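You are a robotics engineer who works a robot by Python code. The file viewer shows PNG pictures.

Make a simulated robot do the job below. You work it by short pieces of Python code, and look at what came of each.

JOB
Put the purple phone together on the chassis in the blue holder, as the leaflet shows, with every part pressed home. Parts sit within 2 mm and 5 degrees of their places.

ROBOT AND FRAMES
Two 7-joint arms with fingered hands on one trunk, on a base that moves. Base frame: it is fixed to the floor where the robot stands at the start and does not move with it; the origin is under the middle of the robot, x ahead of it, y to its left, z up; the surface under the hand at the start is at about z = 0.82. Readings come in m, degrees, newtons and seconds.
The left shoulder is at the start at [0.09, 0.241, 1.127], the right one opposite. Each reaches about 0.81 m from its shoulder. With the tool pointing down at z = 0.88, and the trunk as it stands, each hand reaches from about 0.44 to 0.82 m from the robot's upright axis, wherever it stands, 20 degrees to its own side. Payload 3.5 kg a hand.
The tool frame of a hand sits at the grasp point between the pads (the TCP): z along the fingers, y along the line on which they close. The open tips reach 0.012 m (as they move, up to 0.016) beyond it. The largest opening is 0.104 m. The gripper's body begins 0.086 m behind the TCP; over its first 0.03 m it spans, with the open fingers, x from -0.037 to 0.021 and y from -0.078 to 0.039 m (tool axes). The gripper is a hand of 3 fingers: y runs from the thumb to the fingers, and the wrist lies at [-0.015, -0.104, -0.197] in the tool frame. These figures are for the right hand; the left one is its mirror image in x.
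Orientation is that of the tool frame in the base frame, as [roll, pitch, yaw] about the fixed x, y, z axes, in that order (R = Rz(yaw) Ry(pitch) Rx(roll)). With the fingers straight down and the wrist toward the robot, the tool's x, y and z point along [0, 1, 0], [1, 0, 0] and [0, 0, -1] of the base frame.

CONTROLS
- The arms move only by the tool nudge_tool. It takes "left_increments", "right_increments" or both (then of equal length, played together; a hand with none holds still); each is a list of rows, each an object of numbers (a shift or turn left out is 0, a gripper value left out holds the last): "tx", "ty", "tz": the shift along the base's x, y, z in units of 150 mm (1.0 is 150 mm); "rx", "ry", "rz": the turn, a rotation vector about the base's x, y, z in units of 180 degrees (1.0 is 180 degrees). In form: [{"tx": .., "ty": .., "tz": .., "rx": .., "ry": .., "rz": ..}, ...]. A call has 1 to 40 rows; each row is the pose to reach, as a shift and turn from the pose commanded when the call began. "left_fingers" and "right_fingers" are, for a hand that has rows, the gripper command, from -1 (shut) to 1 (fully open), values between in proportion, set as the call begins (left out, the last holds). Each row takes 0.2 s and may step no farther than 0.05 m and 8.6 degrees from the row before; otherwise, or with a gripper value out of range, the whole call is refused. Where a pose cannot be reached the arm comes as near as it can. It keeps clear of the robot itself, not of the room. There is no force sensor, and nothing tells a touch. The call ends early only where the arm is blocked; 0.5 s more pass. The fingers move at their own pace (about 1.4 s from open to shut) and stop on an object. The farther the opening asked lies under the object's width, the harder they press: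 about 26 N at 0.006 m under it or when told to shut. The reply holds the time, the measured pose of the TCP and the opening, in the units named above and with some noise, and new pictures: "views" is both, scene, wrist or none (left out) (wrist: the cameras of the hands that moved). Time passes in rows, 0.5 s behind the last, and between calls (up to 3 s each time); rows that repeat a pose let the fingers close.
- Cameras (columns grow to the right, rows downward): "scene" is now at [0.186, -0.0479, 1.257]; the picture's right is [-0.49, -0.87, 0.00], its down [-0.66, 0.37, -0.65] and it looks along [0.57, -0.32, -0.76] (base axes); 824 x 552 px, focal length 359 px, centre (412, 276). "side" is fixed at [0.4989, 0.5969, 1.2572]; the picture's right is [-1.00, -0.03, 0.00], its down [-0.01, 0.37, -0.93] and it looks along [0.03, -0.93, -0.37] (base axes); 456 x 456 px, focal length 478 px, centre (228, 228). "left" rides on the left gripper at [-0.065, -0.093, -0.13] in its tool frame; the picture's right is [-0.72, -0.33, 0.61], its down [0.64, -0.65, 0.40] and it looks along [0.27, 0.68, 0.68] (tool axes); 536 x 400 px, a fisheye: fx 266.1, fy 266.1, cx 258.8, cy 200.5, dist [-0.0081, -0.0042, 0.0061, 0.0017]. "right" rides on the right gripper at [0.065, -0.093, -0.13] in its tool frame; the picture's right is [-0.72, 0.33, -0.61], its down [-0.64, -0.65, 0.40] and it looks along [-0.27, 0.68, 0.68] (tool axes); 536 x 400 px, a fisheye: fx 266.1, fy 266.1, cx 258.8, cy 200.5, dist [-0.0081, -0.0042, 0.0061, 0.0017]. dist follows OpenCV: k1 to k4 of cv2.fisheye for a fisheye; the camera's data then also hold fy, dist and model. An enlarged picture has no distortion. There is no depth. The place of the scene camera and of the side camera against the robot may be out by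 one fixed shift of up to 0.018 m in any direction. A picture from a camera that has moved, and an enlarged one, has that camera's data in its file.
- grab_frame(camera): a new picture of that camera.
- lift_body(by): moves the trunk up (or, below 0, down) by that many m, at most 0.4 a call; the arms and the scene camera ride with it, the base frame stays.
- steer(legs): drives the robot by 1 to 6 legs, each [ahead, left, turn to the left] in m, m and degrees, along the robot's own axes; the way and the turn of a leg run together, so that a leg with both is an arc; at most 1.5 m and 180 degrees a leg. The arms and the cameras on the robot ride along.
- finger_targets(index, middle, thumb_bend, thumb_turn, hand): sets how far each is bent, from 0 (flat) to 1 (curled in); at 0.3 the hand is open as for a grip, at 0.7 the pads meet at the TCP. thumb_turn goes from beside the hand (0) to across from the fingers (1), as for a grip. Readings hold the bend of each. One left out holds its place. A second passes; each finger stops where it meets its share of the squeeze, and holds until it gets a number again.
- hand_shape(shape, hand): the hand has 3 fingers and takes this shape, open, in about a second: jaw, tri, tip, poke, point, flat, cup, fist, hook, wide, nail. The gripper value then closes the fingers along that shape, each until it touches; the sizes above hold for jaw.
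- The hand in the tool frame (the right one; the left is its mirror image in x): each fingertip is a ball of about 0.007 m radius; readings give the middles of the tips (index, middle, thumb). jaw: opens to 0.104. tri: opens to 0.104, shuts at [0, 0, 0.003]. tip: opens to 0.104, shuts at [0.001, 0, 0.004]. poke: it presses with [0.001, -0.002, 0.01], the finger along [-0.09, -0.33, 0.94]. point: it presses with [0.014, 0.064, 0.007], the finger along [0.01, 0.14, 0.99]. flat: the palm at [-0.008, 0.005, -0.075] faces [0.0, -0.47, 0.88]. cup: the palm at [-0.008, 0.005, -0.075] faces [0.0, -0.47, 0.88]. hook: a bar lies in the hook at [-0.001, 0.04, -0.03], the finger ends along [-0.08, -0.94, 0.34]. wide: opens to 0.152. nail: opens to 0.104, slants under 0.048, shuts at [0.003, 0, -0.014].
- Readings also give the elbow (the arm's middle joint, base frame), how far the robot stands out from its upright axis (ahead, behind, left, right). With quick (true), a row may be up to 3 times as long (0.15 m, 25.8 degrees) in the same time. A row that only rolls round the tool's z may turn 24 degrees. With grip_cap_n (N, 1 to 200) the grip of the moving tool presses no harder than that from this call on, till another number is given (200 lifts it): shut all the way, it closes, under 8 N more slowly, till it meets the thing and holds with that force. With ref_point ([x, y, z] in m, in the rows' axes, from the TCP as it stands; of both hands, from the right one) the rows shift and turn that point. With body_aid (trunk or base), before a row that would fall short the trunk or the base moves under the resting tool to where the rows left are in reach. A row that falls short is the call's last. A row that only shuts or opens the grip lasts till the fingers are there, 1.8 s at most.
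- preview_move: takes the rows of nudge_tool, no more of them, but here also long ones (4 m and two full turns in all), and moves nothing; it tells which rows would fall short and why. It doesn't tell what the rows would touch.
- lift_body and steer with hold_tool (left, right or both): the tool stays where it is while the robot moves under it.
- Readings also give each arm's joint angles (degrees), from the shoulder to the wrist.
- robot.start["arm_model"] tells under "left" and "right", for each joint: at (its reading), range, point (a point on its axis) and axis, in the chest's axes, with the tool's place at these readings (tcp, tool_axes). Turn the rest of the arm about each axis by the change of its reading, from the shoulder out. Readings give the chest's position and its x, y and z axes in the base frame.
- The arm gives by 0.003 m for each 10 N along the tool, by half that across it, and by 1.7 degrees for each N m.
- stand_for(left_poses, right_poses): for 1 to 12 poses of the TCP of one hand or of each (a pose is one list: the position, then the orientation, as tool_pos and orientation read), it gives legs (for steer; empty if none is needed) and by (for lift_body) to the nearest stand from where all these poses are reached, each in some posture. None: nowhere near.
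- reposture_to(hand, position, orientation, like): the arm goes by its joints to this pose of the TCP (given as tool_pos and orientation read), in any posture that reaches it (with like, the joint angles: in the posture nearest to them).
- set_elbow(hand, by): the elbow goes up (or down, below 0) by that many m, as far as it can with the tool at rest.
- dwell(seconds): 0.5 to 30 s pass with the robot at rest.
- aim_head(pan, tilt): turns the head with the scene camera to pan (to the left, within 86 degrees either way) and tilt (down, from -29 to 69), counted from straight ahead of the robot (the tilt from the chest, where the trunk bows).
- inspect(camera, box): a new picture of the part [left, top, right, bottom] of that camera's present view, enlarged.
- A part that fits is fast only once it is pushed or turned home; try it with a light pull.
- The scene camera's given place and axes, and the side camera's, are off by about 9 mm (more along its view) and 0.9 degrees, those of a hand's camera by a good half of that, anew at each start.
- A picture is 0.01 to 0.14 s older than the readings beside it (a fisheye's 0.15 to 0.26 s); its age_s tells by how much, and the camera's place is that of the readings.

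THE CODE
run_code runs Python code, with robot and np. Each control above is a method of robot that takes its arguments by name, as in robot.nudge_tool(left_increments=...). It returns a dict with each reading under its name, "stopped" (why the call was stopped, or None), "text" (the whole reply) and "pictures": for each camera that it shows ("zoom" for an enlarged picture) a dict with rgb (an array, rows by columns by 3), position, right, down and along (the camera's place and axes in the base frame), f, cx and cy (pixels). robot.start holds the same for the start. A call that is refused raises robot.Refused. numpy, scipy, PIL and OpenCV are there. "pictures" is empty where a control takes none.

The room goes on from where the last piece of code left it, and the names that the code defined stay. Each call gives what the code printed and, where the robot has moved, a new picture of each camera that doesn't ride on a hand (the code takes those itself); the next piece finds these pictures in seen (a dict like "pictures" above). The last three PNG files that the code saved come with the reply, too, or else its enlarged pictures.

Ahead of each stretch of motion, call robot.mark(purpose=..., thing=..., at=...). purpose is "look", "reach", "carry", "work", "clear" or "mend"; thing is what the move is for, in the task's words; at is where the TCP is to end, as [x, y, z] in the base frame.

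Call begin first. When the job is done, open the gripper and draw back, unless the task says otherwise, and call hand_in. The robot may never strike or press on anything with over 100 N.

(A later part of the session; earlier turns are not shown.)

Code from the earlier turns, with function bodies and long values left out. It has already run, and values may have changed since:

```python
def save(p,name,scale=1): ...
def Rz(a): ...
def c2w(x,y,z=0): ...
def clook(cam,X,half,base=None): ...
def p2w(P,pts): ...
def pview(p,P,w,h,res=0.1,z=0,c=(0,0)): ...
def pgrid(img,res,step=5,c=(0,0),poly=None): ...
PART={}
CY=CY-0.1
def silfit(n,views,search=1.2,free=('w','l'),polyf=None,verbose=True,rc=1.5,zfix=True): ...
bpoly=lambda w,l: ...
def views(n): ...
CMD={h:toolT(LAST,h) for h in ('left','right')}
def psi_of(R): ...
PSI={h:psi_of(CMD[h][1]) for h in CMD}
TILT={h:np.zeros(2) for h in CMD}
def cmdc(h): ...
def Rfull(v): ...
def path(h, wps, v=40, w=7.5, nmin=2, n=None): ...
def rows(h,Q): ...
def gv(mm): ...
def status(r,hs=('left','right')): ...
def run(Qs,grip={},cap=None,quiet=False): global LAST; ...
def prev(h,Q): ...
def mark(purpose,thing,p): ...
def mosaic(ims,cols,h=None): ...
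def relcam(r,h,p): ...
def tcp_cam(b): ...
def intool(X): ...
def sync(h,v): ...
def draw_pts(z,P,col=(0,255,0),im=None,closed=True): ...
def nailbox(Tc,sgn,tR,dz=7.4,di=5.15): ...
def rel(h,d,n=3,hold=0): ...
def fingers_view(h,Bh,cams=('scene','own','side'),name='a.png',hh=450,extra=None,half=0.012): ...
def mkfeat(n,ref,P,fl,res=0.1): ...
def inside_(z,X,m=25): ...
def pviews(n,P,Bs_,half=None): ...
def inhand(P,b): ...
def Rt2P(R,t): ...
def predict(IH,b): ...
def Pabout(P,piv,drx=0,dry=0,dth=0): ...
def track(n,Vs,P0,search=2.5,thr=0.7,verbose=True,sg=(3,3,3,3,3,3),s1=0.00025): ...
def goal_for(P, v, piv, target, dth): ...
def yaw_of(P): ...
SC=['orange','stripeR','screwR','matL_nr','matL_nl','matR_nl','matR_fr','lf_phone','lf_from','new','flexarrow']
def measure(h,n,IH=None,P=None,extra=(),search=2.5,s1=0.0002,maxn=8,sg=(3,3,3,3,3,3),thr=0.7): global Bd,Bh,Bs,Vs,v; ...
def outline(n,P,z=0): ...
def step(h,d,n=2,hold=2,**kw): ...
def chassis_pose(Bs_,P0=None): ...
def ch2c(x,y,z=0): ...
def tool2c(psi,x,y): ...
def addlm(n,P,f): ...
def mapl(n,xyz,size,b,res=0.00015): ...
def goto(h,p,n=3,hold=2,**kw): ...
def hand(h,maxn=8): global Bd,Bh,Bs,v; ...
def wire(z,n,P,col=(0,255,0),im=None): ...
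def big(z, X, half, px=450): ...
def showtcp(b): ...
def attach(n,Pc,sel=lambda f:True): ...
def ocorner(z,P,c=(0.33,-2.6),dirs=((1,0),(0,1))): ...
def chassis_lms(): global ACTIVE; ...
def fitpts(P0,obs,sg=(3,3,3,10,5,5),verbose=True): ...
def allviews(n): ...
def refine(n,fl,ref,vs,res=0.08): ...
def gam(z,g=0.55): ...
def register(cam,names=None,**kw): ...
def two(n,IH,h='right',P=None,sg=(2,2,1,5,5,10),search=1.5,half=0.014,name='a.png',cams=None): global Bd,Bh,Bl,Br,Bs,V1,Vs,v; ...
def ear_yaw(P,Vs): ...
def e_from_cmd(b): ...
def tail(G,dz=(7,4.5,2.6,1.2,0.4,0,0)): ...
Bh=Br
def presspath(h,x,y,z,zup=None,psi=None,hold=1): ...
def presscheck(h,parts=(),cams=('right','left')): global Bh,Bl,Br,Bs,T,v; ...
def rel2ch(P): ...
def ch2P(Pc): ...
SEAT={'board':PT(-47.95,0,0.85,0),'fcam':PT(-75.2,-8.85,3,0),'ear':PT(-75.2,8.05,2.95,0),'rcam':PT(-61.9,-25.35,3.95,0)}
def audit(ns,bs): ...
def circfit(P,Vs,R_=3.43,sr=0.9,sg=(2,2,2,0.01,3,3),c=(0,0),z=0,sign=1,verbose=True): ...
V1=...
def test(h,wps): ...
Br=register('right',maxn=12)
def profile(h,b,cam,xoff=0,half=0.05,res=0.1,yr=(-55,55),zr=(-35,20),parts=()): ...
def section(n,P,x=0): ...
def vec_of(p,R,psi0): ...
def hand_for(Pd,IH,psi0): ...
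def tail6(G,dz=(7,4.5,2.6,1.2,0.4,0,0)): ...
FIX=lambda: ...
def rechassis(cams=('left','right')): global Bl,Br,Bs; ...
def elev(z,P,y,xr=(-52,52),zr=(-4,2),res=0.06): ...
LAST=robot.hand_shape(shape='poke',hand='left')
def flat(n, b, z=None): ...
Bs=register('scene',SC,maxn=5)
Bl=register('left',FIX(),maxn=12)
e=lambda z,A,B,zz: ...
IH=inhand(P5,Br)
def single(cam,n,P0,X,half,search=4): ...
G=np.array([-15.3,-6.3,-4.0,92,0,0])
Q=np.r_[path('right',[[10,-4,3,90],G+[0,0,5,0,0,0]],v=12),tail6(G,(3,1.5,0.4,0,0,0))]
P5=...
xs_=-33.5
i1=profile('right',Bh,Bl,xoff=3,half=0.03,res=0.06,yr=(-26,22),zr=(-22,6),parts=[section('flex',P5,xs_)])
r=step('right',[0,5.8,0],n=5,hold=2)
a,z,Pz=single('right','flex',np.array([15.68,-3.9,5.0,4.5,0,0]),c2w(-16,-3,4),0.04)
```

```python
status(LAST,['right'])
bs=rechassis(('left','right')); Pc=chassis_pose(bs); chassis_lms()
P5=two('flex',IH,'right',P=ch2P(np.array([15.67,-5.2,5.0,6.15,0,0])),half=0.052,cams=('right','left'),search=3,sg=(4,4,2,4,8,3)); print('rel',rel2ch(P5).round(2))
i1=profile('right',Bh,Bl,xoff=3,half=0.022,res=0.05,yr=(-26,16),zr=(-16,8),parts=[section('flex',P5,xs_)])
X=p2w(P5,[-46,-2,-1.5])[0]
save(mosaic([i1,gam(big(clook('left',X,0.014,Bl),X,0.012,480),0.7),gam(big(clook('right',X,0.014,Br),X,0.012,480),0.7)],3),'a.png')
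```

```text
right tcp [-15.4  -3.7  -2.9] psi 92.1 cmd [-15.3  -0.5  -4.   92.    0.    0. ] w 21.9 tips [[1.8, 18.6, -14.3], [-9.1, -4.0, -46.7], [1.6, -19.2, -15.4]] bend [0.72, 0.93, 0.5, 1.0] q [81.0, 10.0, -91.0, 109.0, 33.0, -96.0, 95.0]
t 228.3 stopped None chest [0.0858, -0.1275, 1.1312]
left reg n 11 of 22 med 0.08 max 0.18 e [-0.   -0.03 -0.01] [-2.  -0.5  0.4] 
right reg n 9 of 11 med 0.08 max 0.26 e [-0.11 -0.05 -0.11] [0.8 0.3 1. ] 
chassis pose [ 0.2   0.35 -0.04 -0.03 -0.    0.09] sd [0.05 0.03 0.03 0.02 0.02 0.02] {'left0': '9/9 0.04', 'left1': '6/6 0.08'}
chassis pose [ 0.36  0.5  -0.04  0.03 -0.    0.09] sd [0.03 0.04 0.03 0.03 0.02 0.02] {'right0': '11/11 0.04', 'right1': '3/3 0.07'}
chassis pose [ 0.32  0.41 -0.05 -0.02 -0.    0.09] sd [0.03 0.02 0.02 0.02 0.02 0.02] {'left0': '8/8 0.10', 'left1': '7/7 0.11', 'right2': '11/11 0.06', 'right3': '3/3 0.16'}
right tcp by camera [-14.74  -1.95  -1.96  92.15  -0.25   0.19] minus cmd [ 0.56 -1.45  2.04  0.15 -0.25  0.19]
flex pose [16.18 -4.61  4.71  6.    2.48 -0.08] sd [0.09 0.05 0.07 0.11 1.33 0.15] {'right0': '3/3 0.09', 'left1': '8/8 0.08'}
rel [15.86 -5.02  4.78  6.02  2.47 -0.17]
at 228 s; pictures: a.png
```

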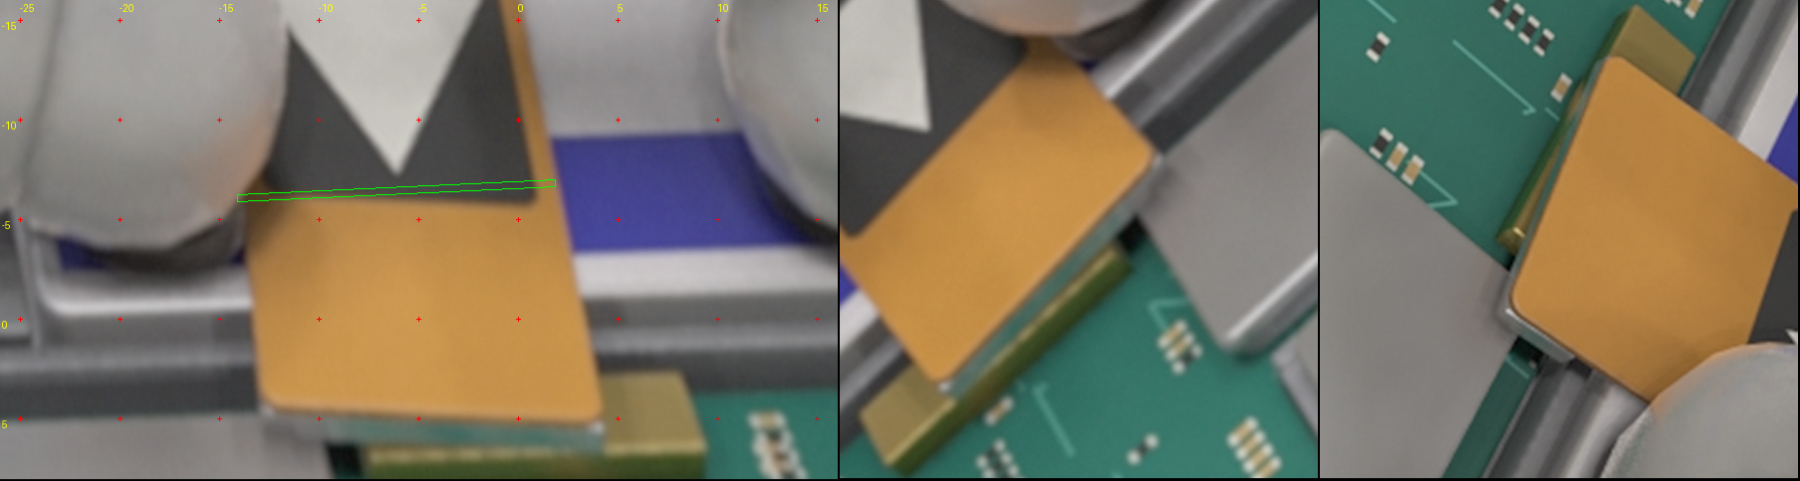

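```python
r=step('right',[0,2.5,-0.2],n=3,hold=2); status(r,['right'])
bs=rechassis(('left','right')); Pc=chassis_pose(bs); chassis_lms()
P5=two('flex',IH,'right',P=ch2P(np.array([15.67,-4.5,4.9,5.2,0,0])),half=0.052,cams=('right','left'),search=3,sg=(4,4,2,4,3,3)); print('rel',rel2ch(P5).round(2))
i1=profile('right',Bh,Bl,xoff=3,half=0.022,res=0.05,yr=(-26,16),zr=(-16,8),parts=[section('flex',P5,xs_)])
X=p2w(P5,[-46,-2,-1.5])[0]
save(mosaic([i1,gam(big(clook('left',X,0.014,Bl),X,0.012,480),0.7),gam(big(clook('right',X,0.014,Br),X,0.012,480),0.7)],3),'a.png')
```

```text
right tcp [-16.   -0.5  -3.5] psi 92.1 cmd [-15.3   2.   -4.2  92.    0.    0. ] w 22.4 tips [[1.8, 18.6, -14.3], [-9.1, -4.0, -46.7], [2.2, -19.6, -15.4]] bend [0.72, 0.93, 0.5, 1.0] q [81.0, 10.0, -91.0, 109.0, 33.0, -96.0, 94.0]
t 229.6 stopped None chest [0.0856, -0.1274, 1.1312]
left reg n 11 of 22 med 0.09 max 0.15 e [ 0.   -0.03 -0.01] [-1.9 -0.4  0.3] 
right reg n 9 of 11 med 0.06 max 0.28 e [-0.08 -0.12  0.01] [ 0.9 -1.2  0.5] 
chassis pose [ 0.23  0.41 -0.04 -0.   -0.    0.07] sd [0.05 0.03 0.03 0.03 0.02 0.02] {'left0': '8/8 0.04', 'left1': '6/6 0.08'}
chassis pose [ 0.33  0.6  -0.03  0.04 -0.    0.08] sd [0.03 0.04 0.03 0.03 0.02 0.02] {'right0': '11/11 0.03', 'right1': '3/3 0.08'}
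chassis pose [ 0.3   0.48 -0.02 -0.01 -0.    0.08] sd [0.03 0.02 0.02 0.02 0.02 0.02] {'left0': '8/8 0.10', 'left1': '6/6 0.10', 'right2': '11/11 0.07', 'right3': '3/3 0.16'}
right tcp by camera [-14.63  -0.45  -1.52  92.22  -0.17   0.24] minus cmd [ 0.67 -2.45  2.68  0.22 -0.17  0.24]
flex pose [16.02 -4.54  4.81  5.91  1.73  0.13] sd [0.09 0.04 0.07 0.1  1.24 0.16] {'right0': '3/3 0.05', 'left1': '8/8 0.08'}
rel [15.71 -5.03  4.86  5.91  1.72  0.05]
at 230 s; pictures: scene, side, a.png
```

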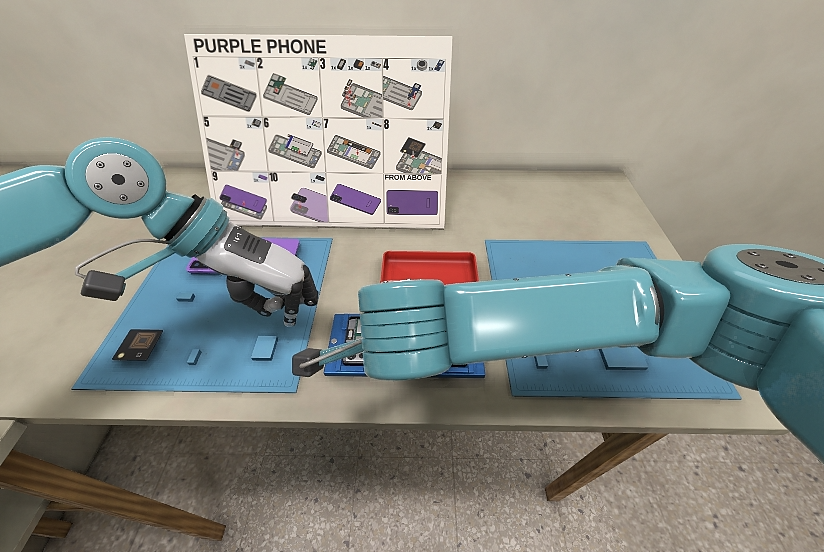

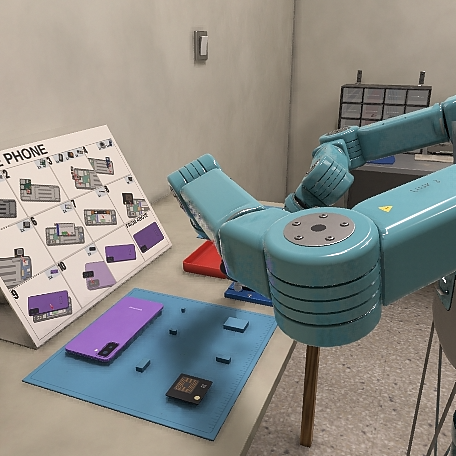

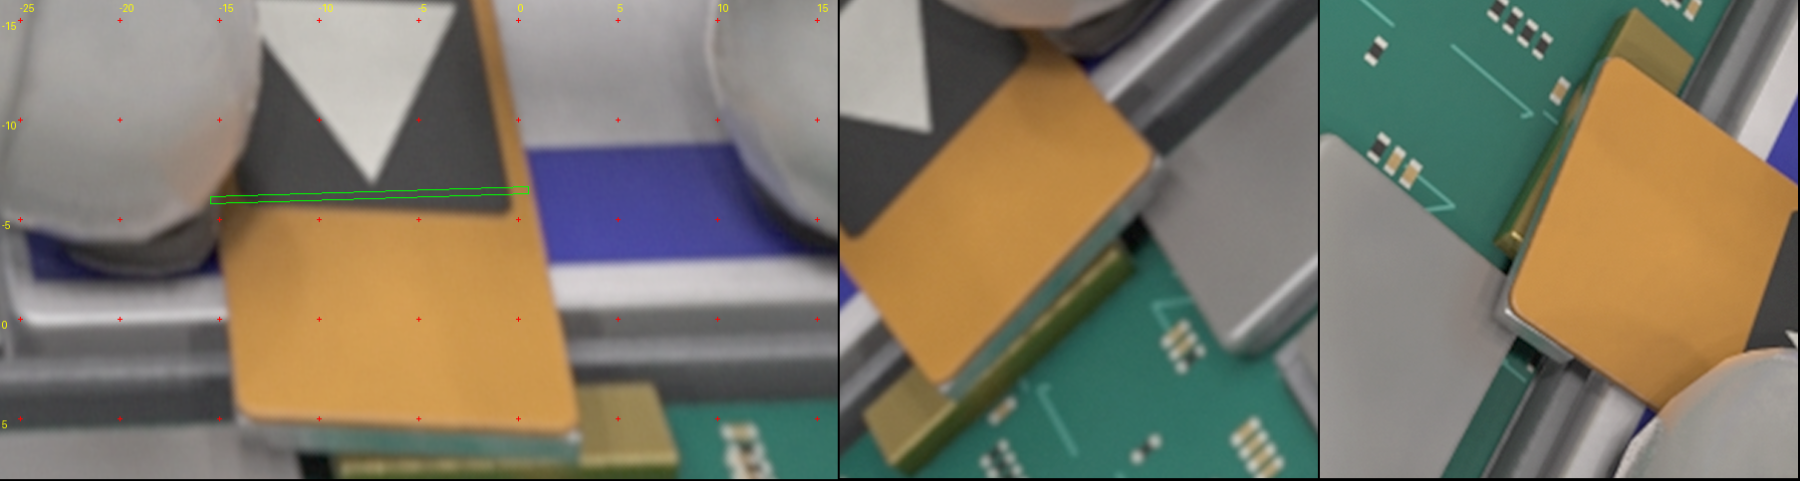

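```python
FLX=np.array([15.68,-5.17,4.9,6.12,0,0])
c=cmdc('right'); HR=np.array([36.0,-15.5,32,180,0,15])
Q0=np.array([c+[0,-2.5,0.3,0,0,0],c+[0,-4.5,2,0,0,0],c+[0,-5,8,0,0,0]])
sv=(CMD['right'],PSI['right'],TILT['right'].copy()); sync('right',Q0[-1])
Q1=path('right',[[0,-6,24,112,0,3],HR],v=30)
CMD['right'],PSI['right'],TILT['right']=sv
QR=np.r_[Q0,Q1]; print(len(QR)); prev('right',QR)
R=Rfull(HR); print('tool z in C',(Rz(-CY)@R[:,2]).round(2))
mark('mend','flex cable',[33,-18,14])
r=run({'right':QR},cap=200)
LAST=robot.hand_shape(shape='poke',hand='right'); LAST=robot.hand_shape(shape='nail',hand='left')
bs=rechassis(('left','scene')); Pc=chassis_pose(bs); chassis_lms(); v=showtcp(Br)
SEAT['flex'][2]=4.9; keep=SEAT['flex'].copy(); SEAT['flex']=FLX.copy(); o=audit(['flex'],[Bs,Bl]); SEAT['flex']=keep
zL=clook('scene',c2w(-30,-5,0),0.03,Bs)
save(pgrid(gam({'rgb':pview(zL,PART['chassis']['P'],50,44,0.05,z=4.0,c=(-30,-8))},0.8)['rgb'],0.05,5,c=(-30,-8)),'a.png')
```

```text
17
every row is in reach
right fingertips at the last pose, as now bent (base frame): [[0.438, -0.255, 0.883], [0.438, -0.287, 0.909], [0.425, -0.29, 0.874]]
tool z in C [-0.26 -0.   -0.97]
right tcp [ 37.5 -15.6  30.7] psi 180.3 cmd [ 36.  -15.5  32.  180.    0.   15. ] w 22.5 tips [[1.8, 18.6, -14.3], [-9.1, -4.0, -46.7], [2.8, -18.5, -14.6]] bend [0.72, 0.93, 0.5, 1.0] q [87.0, 41.0, -92.0, 107.0, 106.0, -37.0, -38.0]
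t 233.5 stopped None chest [0.0874, -0.1266, 1.132]
pose changed
pose changed
pose changed
pose changed
pose changed
pose changed
pose changed
pose changed
pose changed
pose changed
pose changed
left NOT registered ['tick-250', 'screwL']
pose changed
pose changed
pose changed
pose changed
pose changed
pose changed
pose changed
pose changed
pose changed
pose changed
pose changed
pose changed
pose changed
pose changed
pose changed
left reg n 8 of 9 med 0.09 max 0.22 e [-0.02 -0.1   0.03] [-1.6 -0.5  0.4] 
pose changed
pose changed
pose changed
pose changed
right reg n 6 of 9 med 0.06 max 0.14 e [ 0.01  0.04 -0.  ] [ 0.4 -0.8  0.2] 
chassis pose [-2.45 -1.39 -0.05 -0.03 -0.01  0.09] sd [0.06 0.03 0.03 0.04 0.02 0.02] {'left0': '13/14 0.12', 'left1': '5/6 0.16'}
chassis pose [ 0.16  0.56 -0.03  0.03 -0.    0.08] sd [0.02 0.03 0.03 0.02 0.02 0.02] {'scene0': '16/16 0.03', 'scene1': '15/15 0.05'}
chassis pose [ 0.14  0.6  -0.1   0.04 -0.01  0.09] sd [0.02 0.02 0.02 0.02 0.02 0.02] {'left0': '0/0 0.00', 'left1': '14/14 0.06', 'scene2': '16/16 0.03', 'scene3': '15/15 0.05'}
right tcp by camera [ 37.31 -16.25  32.71 180.28  -0.23  14.82] minus cmd [ 1.31 -0.75  0.71  0.28 -0.23 -0.18]
flex [15.71 -4.76  4.34  6.23 -0.19  0.26] off seat [ 0.03  0.41 -0.56  0.11] 8
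at 250 s; pictures: scene, side, a.png
```

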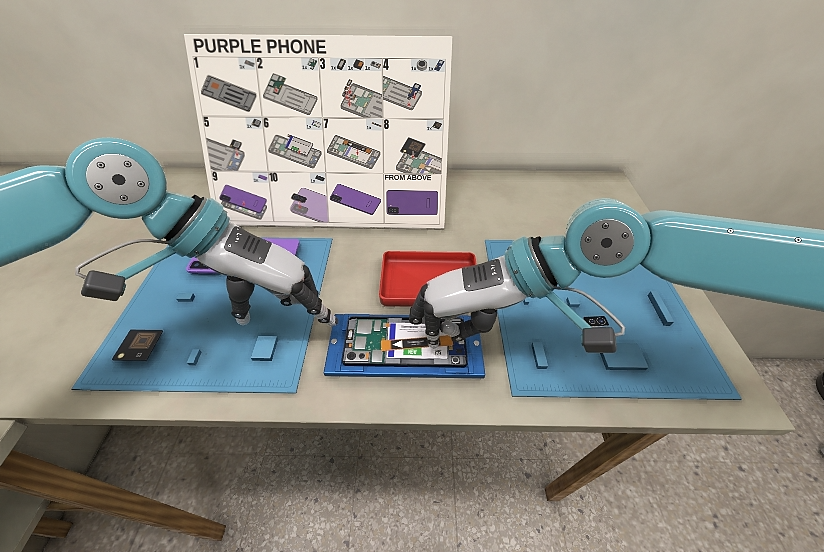

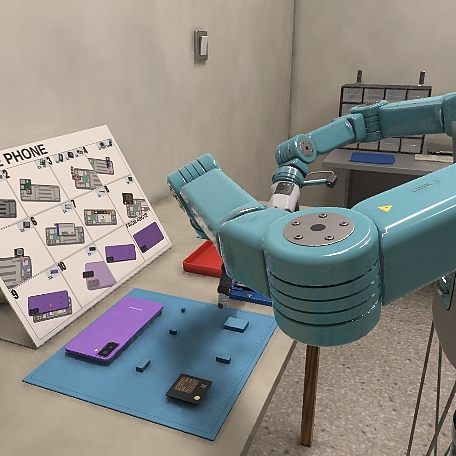

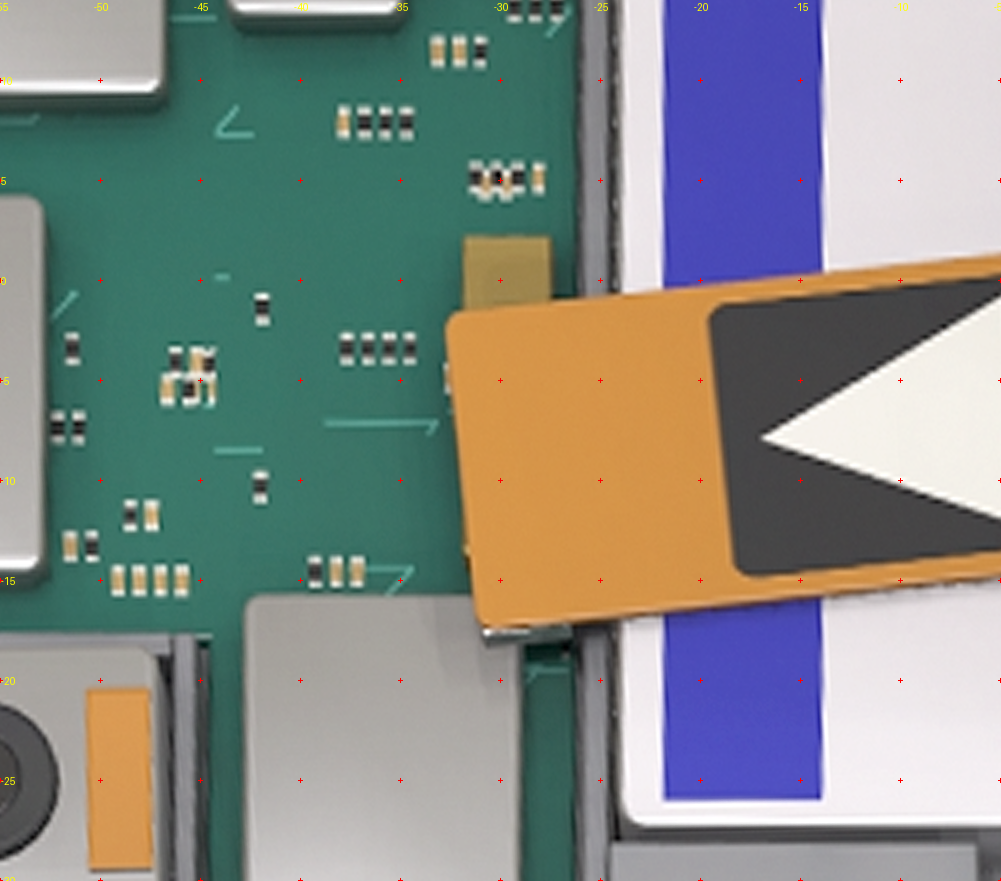

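```python
def settle(n=8):
    for i in range(n):
        a=robot.grab_frame(camera='left')['pictures']['left']['position']; b=robot.grab_frame(camera='left')['pictures']['left']['position']
        if np.allclose(a,b,atol=1e-9): return True
    print('not at rest'); return False
settle()
Bs=register('scene',SC,maxn=5); PART['chassis']['P']=np.array([0.16,0.56,-0.04,0.03,0,0.08]); Pc=chassis_pose([Bs]); chassis_lms()
t=ch2c(-30.3,-10.1); gl=t[:2]-tool2c(93,-3.3,-2.3); print(gl)
G=np.array([gl[0]-1.0,gl[1]-0.3,4.5,93,0,0])
QL=np.r_[path('left',[[-95,2,38,45],G+[-2,0,11,0,0,0]],v=30),tail6(G)]
GR=np.array([33.5,-16.0,17,180,0,15])
QR=np.r_[np.repeat([cmdc('right')],len(QL)-9,0),path('right',[GR+[0,0,7,0,0,0]],n=3),tail6(GR)[1:]]
print(len(QL),len(QR))
r=robot.preview_move(left_increments=rows('left',QL),right_increments=rows('right',QR)); print(r['text'])
```

```text
scene reg n 5 of 5 med 0.02 max 0.02 e [ 0.01 -0.   -0.  ] [ 1.5 -1.   1. ] 
chassis pose [ 0.16  0.57 -0.05  0.04 -0.    0.08] sd [0.02 0.03 0.03 0.02 0.02 0.02] {'scene0': '16/16 0.03', 'scene1': '15/15 0.05'}
[-33.5479  -7.4248]
22 22
every row is in reach
left fingertips at the last pose, as now bent (base frame): [[0.518, -0.223, 0.833], [0.466, -0.197, 0.884], [0.409, -0.189, 0.836]]
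right fingertips at the last pose, as now bent (base frame): [[0.434, -0.265, 0.847], [0.439, -0.283, 0.894], [0.425, -0.277, 0.889]]
at 254 s; pictures: scene, side, 5384_zoom.png, 5385_zoom.png, 5386_zoom.png
```

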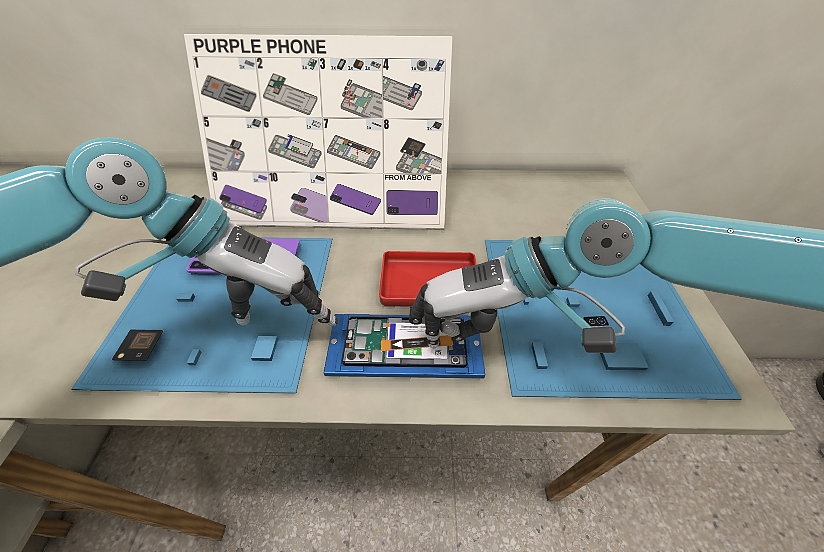

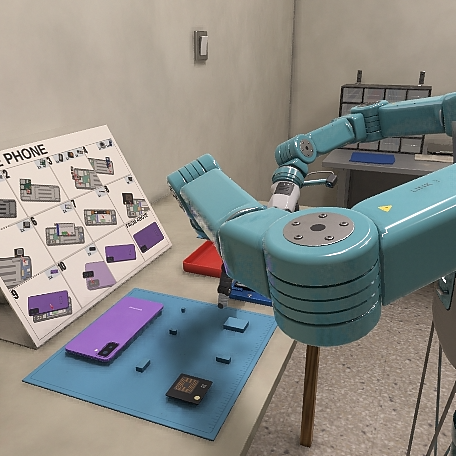

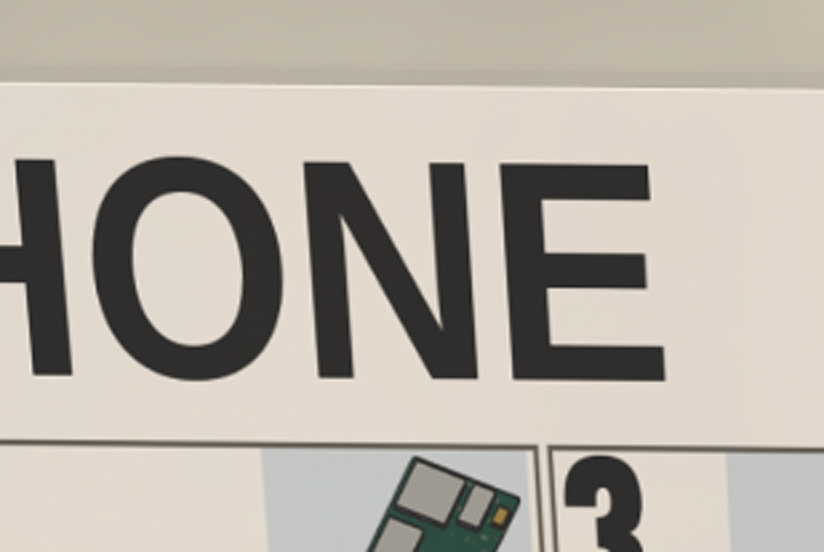

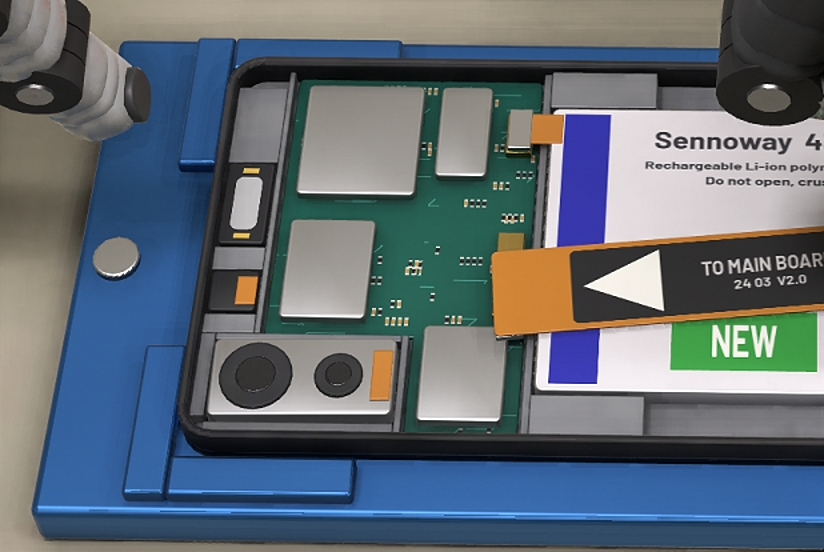

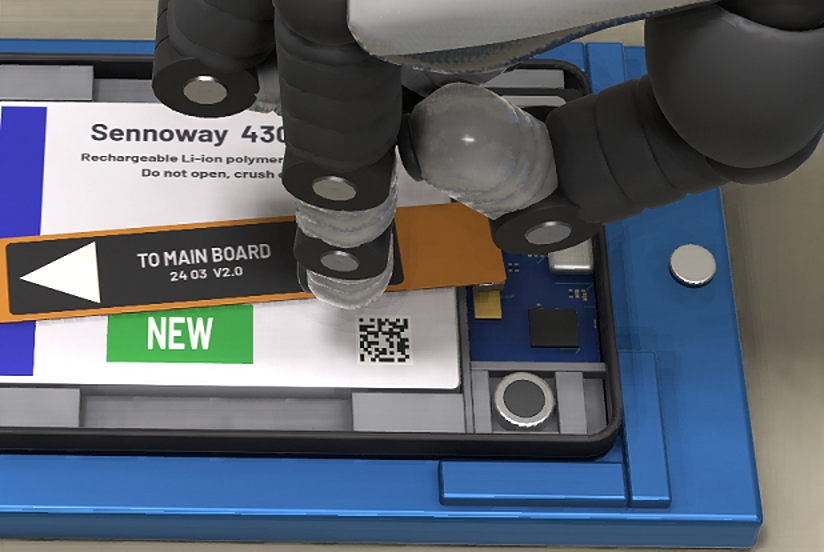

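```python
GR[1]=-17.5
QR=np.r_[np.repeat([cmdc('right')],len(QL)-9,0),path('right',[GR+[0,0,7,0,0,0]],n=3),tail6(GR)[1:]]
mark('mend','flex cable',[gl[0],gl[1],-2.7])
r=run({'left':QL,'right':QR},{'left':22},cap=200); settle()
P5=two('flex',IH,'left',P=ch2P(FLX),half=0.052,cams=('left','right'),search=3,sg=(2,2,1,2,1,1)); print('rel',rel2ch(P5).round(2)); vr=showtcp(Br)
X=c2w(gl[0]+3,gl[1]-2,8)
save(mosaic([V1[0],V1[1],gam(big(clook('left',X,0.028,Bl),X,0.024,560),0.7)],3),'a.png')
```

```text
left tcp [-32.1  -7.6   4.4] psi 93.1 cmd [-34.5  -7.7   4.5  93.    0.    0. ] w 22.5 tips [[-3.1, 18.5, -14.2], [9.5, -3.8, -47.0], [-2.0, -19.3, -14.9]] bend [0.72, 0.93, 0.5, 1.0] q [74.0, 24.0, -83.0, 122.0, 29.0, -102.0, 90.0]
right tcp [ 34.3 -16.8  16.5] psi 180.2 cmd [ 33.5 -17.5  17.  180.    0.   15. ] w 0.0 tips [[2.3, -0.1, 4.1], [-8.8, -2.8, -46.7], [5.8, -2.7, -40.4]] bend [0.71, 0.93, 1.0, 1.0] q [86.0, 40.0, -92.0, 106.0, 105.0, -36.0, -39.0]
t 258.7 stopped None chest [0.0873, -0.1265, 1.1321]
left tcp by camera [-31.42  -8.61   5.89  93.03  -0.16   0.16] minus cmd [ 3.12 -0.88  1.39  0.03 -0.16  0.16]
flex pose [15.89 -4.4   4.67  6.16 -1.22 -0.05] sd [0.05 0.07 0.1  0.12 0.76 0.13] {'left0': '5/9 0.28', 'right1': '2/2 0.05'}
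rel [15.72 -4.98  4.74  6.12 -1.23 -0.13]
right tcp by camera [ 34.93 -17.16  18.47 180.3   -0.27  14.8 ] minus cmd [ 1.43  0.34  1.47  0.3  -0.27 -0.2 ]
at 259 s; pictures: scene, side, a.png
```

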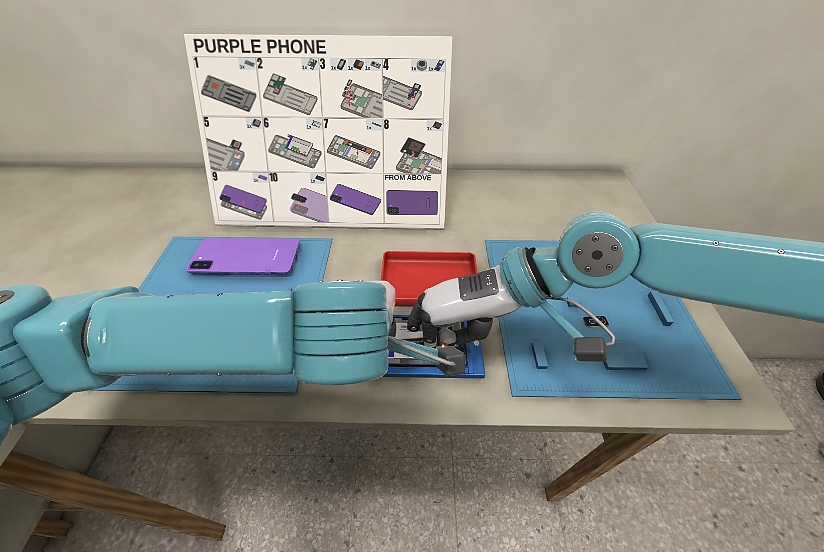

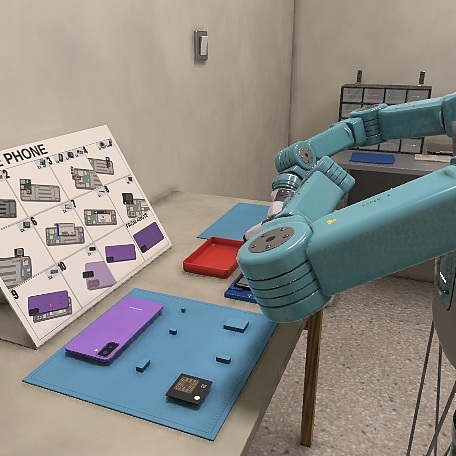

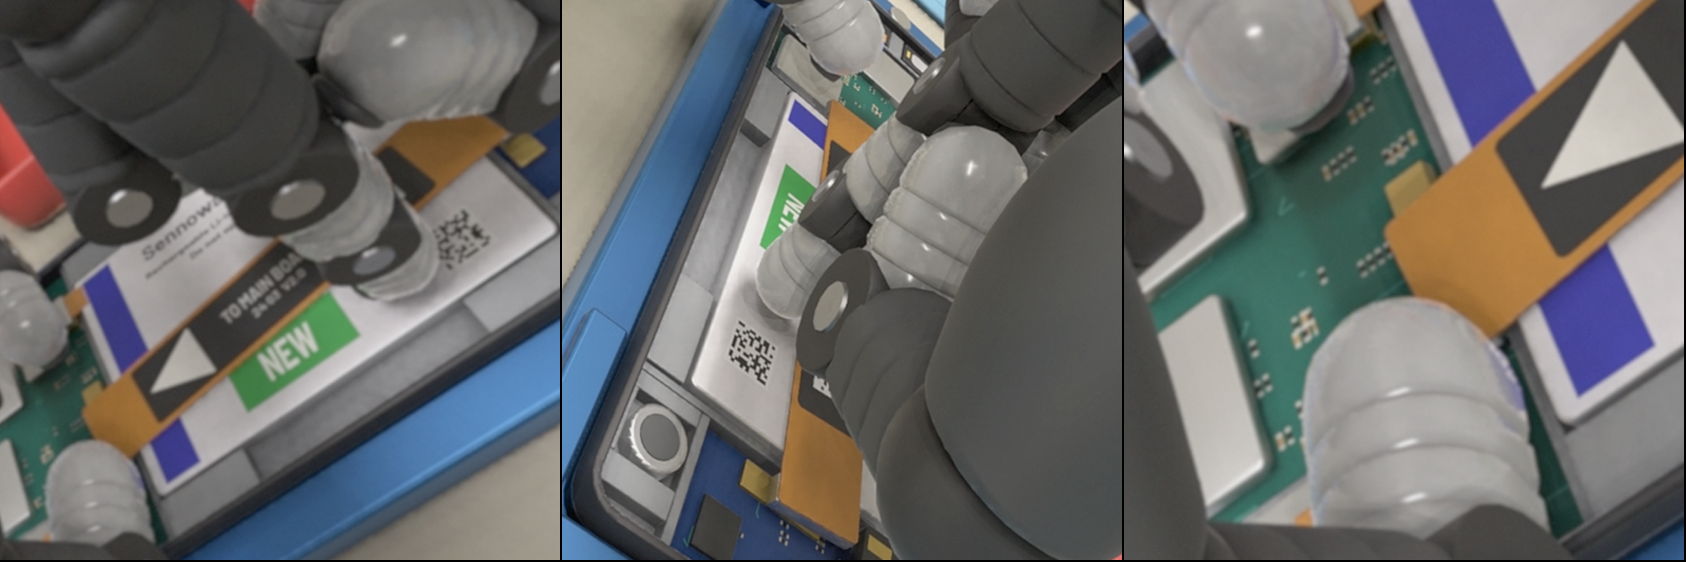

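```python
d=np.r_[gl[0]-v[0],gl[1]-v[1],-0.7-v[2]]; print(d)
c=cmdc('left'); QL=np.array([c+np.r_[d[:2]*a,d[2]*b,0,0,0] for a,b in ((0.4,0.1),(0.85,0.3),(1,0.55),(1,0.8),(1,0.95),(1,1),(1,1),(1,1))])
c=cmdc('right'); QR=np.array([np.r_[c[:2],z,c[3:]] for z in (14.5,12.3,10.2,8.3,7,6.5,6.5,6.5)])
r=run({'left':QL,'right':QR}); settle()
bs=rechassis(('left','right')); Pc=chassis_pose(bs); chassis_lms()
P5=two('flex',IH,'left',P=ch2P(FLX),half=0.052,cams=('left','right'),search=3,sg=(2,2,1,2,1,1)); print('rel',rel2ch(P5).round(2)); vr=showtcp(Br)
t=ch2c(-30.3,-10.1); gl=t[:2]-tool2c(93,-3.3,-2.3); print(gl)
X=c2w(gl[0]+3,gl[1]-2,6); Xt=ch2c(-30,-19,5); Xt=c2w(*Xt)
save(mosaic([gam(big(clook('left',X,0.024,Bl),X,0.02,560),0.7),gam(big(clook('right',Xt,0.02,Br),Xt,0.016,560),0.7)],3),'a.png')
```

```text
[-2.1235  1.1843 -6.5925]
left tcp [-32.   -7.5  -2.6] psi 93.1 cmd [-36.7  -6.5  -2.1  93.    0.    0. ] w 22.5 tips [[-3.1, 18.5, -14.2], [9.5, -3.8, -47.0], [-2.0, -19.3, -14.9]] bend [0.72, 0.93, 0.5, 1.0] q [74.0, 25.0, -83.0, 122.0, 29.0, -101.0, 90.0]
right tcp [ 33.2 -17.4  12.3] psi 180.2 cmd [ 33.5 -17.5   6.5 180.    0.   15. ] w 0.0 tips [[2.3, -0.1, 4.1], [-8.8, -2.8, -46.7], [5.8, -2.7, -40.4]] bend [0.71, 0.93, 1.0, 1.0] q [85.0, 40.0, -92.0, 106.0, 105.0, -36.0, -40.0]
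t 260.8 stopped None chest [0.0862, -0.1268, 1.133]
left reg n 12 of 15 med 0.04 max 0.15 e [-0.02 -0.04 -0.15] [-1.  -0.5  1.1] 
right NOT registered ['matR_nl', 'matS5']
right reg n 10 of 24 med 0.12 max 0.33 e [-0.05  0.05  0.01] [ 1.4 -1.9  1.2] 
chassis pose [ 0.08  0.54 -0.05 -0.03 -0.    0.08] sd [0.03 0.04 0.03 0.05 0.02 0.02] {'left0': '5/5 0.09', 'left1': '9/9 0.12'}
chassis pose [ 0.14  0.59 -0.05  0.02  0.    0.08] sd [0.05 0.04 0.03 0.04 0.02 0.02] {'right0': '4/4 0.06', 'right1': '9/9 0.07'}
chassis pose [ 0.1   0.58 -0.06  0.02  0.    0.08] sd [0.03 0.03 0.02 0.03 0.02 0.02] {'left0': '4/5 0.10', 'left1': '9/9 0.13', 'right2': '4/4 0.06', 'right3': '9/9 0.08'}
left tcp by camera [-33.94  -8.32  -0.96  93.06  -0.33   0.18] minus cmd [ 2.74 -1.78  1.13  0.06 -0.33  0.18]
flex pose [15.91 -4.73  5.    6.46 -0.4   0.18] sd [0.06 0.07 0.11 0.11 0.81 0.13] {'left0': '3/8 0.31', 'right1': '2/2 0.03'}
rel [15.8  -5.32  5.08  6.44 -0.41  0.1 ]
right tcp by camera [ 32.82 -17.01  14.72 180.18  -0.05  15.34] minus cmd [-0.68  0.49  8.22  0.18 -0.05  0.34]
[-33.6086  -7.3989]
at 261 s; pictures: scene, side, a.png
```

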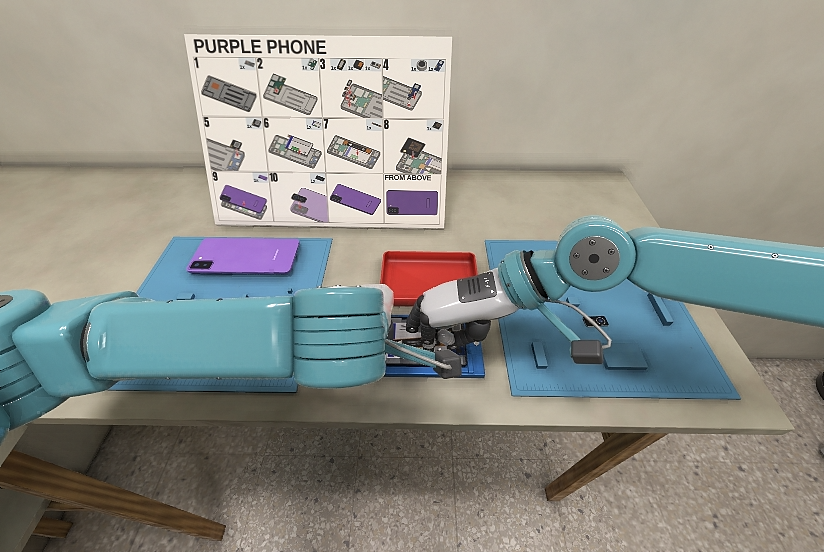

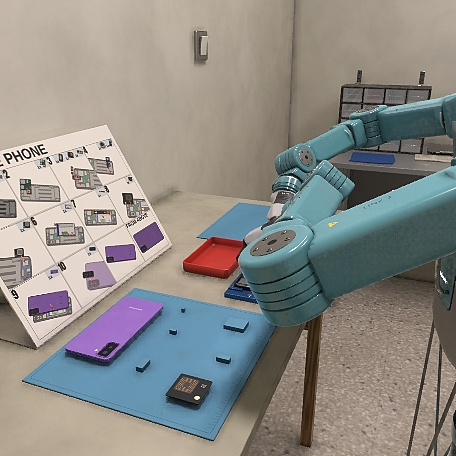

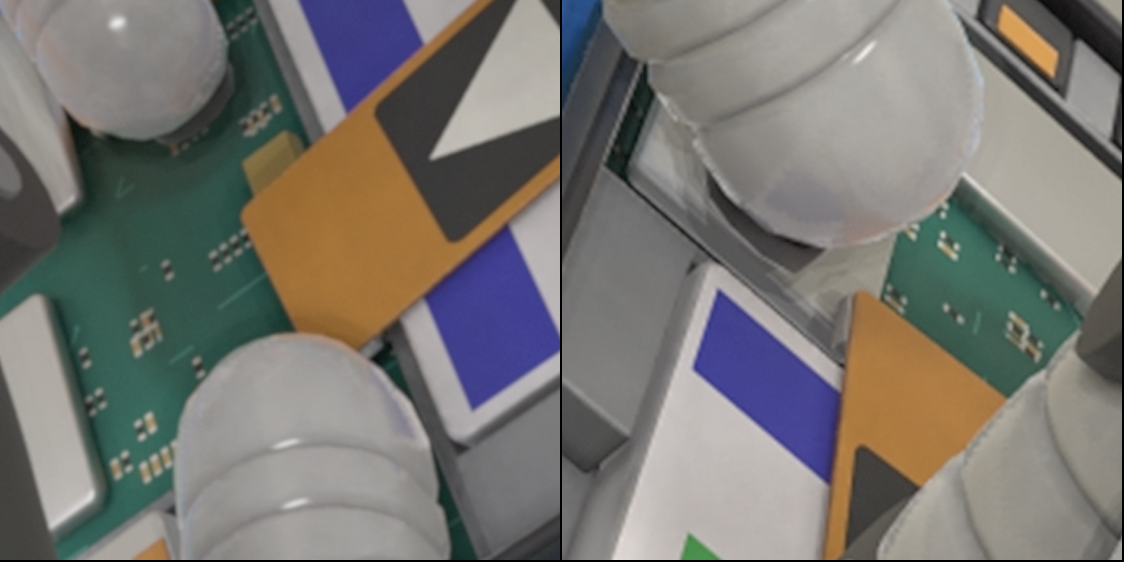

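```python
r=step('left',[0.2,0.7,-2.6],n=2,hold=1); settle()
Bl=register('left',maxn=10); v=showtcp(Bl)
if v[2]<-2.0 and abs(v[0]-gl[0])<0.9:
    r=step('left',[0,0,0],n=1,hold=3,grip={'left':0},cap=14); status(r,['left']); settle()
    Bl=register('left',maxn=10); v=showtcp(Bl)
Br=register('right',maxn=10,verbose=False)
save(mosaic([gam(big(clook('left',X,0.024,Bl),X,0.018,640),0.7),gam(big(clook('right',Xt,0.016,Br),Xt,0.012,640),0.7)],3),'a.png')
```

```text
left reg n 13 of 19 med 0.09 max 0.36 e [ 0.03  0.04 -0.08] [-0.8  0.6 -0.5] 
left tcp by camera [-33.64  -7.6   -3.29  93.03  -0.18   0.19] minus cmd [ 2.83 -1.76  1.41  0.03 -0.18  0.19]
left tcp [-34.4  -6.8  -3.6] psi 93.0 cmd [-36.5  -5.8  -4.7  93.    0.    0. ] w 0.0 tips [[-4.2, 2.7, -13.8], [8.9, -4.3, -48.7], [-2.1, -8.2, -14.9]] bend [0.77, 0.94, 0.5, 1.0] q [73.0, 25.0, -83.0, 122.0, 28.0, -100.0, 90.0]
t 264.2 stopped None chest [0.0863, -0.1267, 1.133]
left reg n 12 of 22 med 0.11 max 0.22 e [-0.03 -0.07  0.02] [-0.7 -0.6 -2.2] 
left tcp by camera [-32.72  -7.95  -1.74  93.03  -0.07   0.15] minus cmd [ 3.75 -2.11  2.96  0.03 -0.07  0.15]
at 264 s; pictures: scene, side, a.png
```

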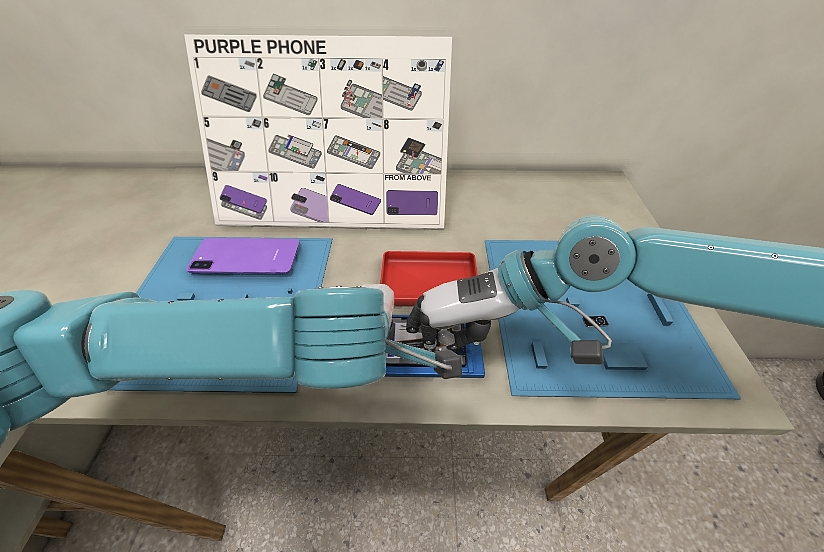

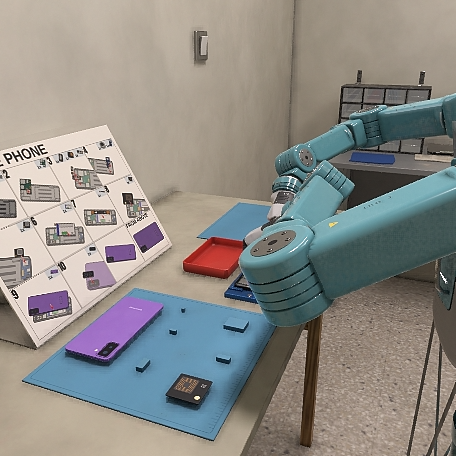

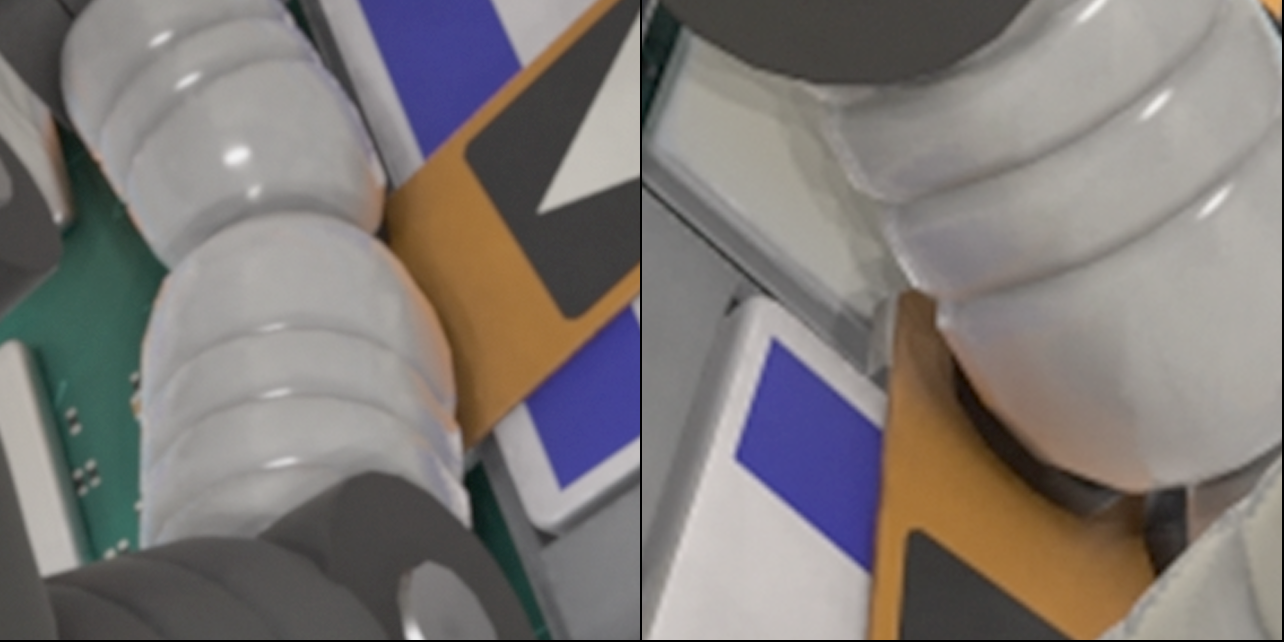

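```python
a,z,Pz=single('left','flex',FLX,c2w(0,-8,4),0.04)
X3=p2w(ch2P(FLX),[45.5,-5,-1.5])[0]
z3=gam(big(clook('right',X3,0.014,Br),X3,0.011,700),0.7)
im=z3['rgb'].copy(); Pf=ch2P(FLX)
draw_pts(z3,p2w(Pf,[(43.1,-8,0),(47.6,-8,0),(47.6,-8,-2.8),(43.1,-8,-2.8)]),im=im); draw_pts(z3,p2w(Pf,[(47.6,8,0),(47.6,-8,0),(47.6,-8,-2.8),(47.6,8,-2.8)]),im=im)
save(mosaic([wire(z,'flex',Pz),im],2,700),'a.png')
```

```text
chassis pose [-0.33  0.99 -0.83  0.28 -0.15  0.6 ] sd [0.05 0.13 0.17 0.11 0.19 0.18] {'left0': '6/6 0.08'}
flex pose [15.97 -6.22  3.92  8.88 -0.09  0.61] sd [0.04 0.06 0.05 0.14 0.05 0.05] {'left0': '7/9 0.12'}
rel [16.21 -7.3   4.91  8.61 -0.03 -0.01]
at 264 s; pictures: a.png
```

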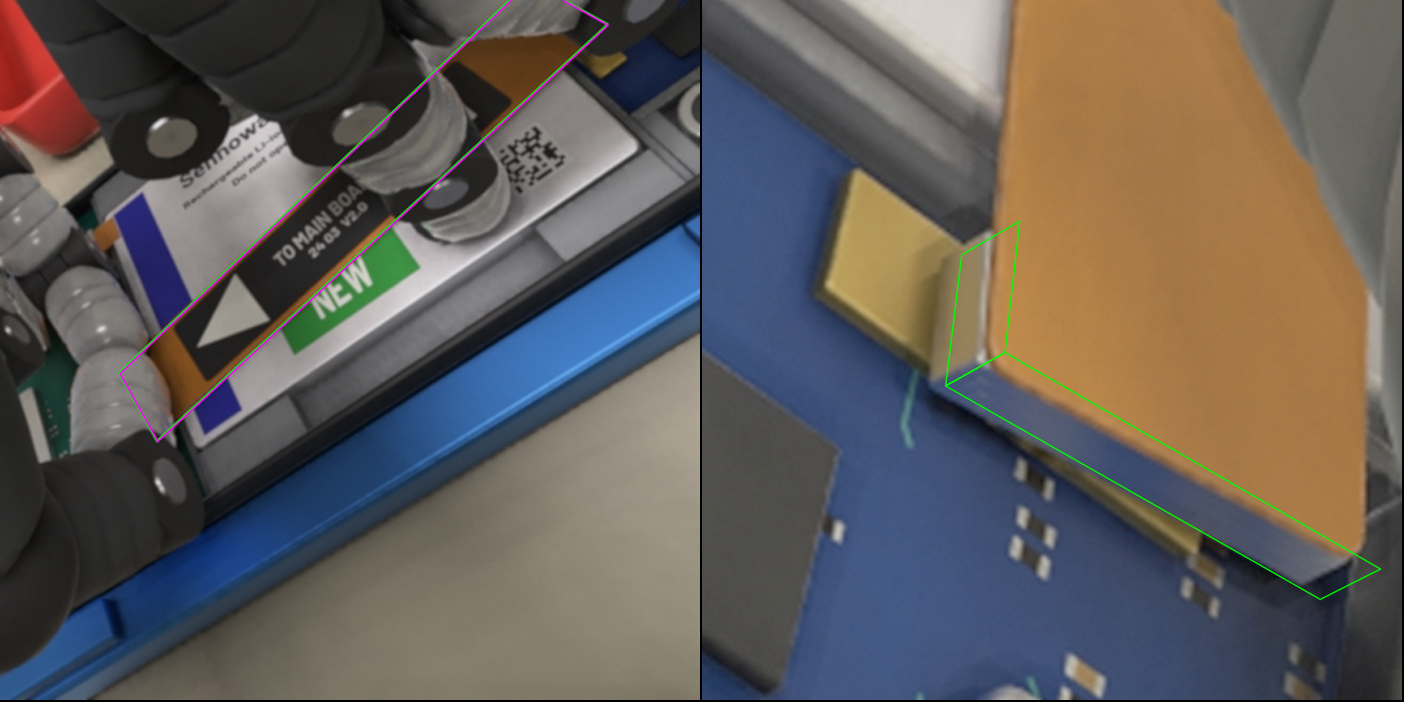

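```python
FLX=np.array([16.21,-7.3,4.9,8.6,0,0])
r=step('left',[0,0,5],n=2,hold=0)
t=ch2c(-29.75,-14.1); gl=t[:2]-tool2c(93,-3.3,-2.3); print(gl)
c=cmdc('left'); G=np.array([gl[0]-2.85,gl[1]+1.2,-1.4,93,0,0])
Q=np.array([np.r_[c[:2]+(G[:2]-c[:2])*a,z,93,0,0] for a,z in ((0.4,1.5),(0.85,1.5),(1,1),(1,0),(1,-1),(1,-1.4),(1,-1.4),(1,-1.4))])
r=run({'left':Q},{'left':20},cap=200); settle()
Bl=register('left',maxn=12); v=showtcp(Bl); Br=register('right',maxn=10,verbose=False)
a,z,Pz=single('left','flex',FLX,c2w(0,-8,4),0.04); FLX=a
X=c2w(*ch2c(-29.5,-13,6)); Xt=c2w(*ch2c(-29,-22,5))
save(mosaic([gam(big(clook('left',X,0.024,Bl),X,0.02,640),0.7),gam(big(clook('right',Xt,0.016,Br),Xt,0.013,640),0.7)],3),'a.png')
```

```text
[-33.0576 -11.3987]
left tcp [-32.4 -10.8  -1.2] psi 93.1 cmd [-35.9 -10.2  -1.4  93.    0.    0. ] w 20.0 tips [[-2.1, 18.2, -13.1], [8.2, -3.6, -46.4], [-2.1, -18.1, -15.8]] bend [0.72, 0.93, 0.5, 1.0] q [73.0, 25.0, -83.0, 122.0, 28.0, -101.0, 90.0]
t 267.7 stopped None chest [0.0863, -0.1267, 1.133]
left reg n 11 of 18 med 0.12 max 0.32 e [-0.2  -0.16  0.04] [-0.3 -1.2 -0.4] 
left tcp by camera [-33.   -11.29  -0.87  93.14  -0.29   0.38] minus cmd [ 2.91 -1.09  0.53  0.14 -0.29  0.38]
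chassis pose [ 0.02  0.6  -0.24  0.17 -0.23  0.28] sd [0.09 0.15 0.22 0.11 0.2  0.17] {'left0': '8/8 0.09'}
flex pose [15.77 -4.47  4.6   7.58 -0.19  0.31] sd [0.04 0.06 0.05 0.15 0.05 0.05] {'left0': '8/9 0.18'}
rel [15.71 -5.14  4.9   7.4   0.    0.  ]
at 268 s; pictures: scene, side, a.png
```

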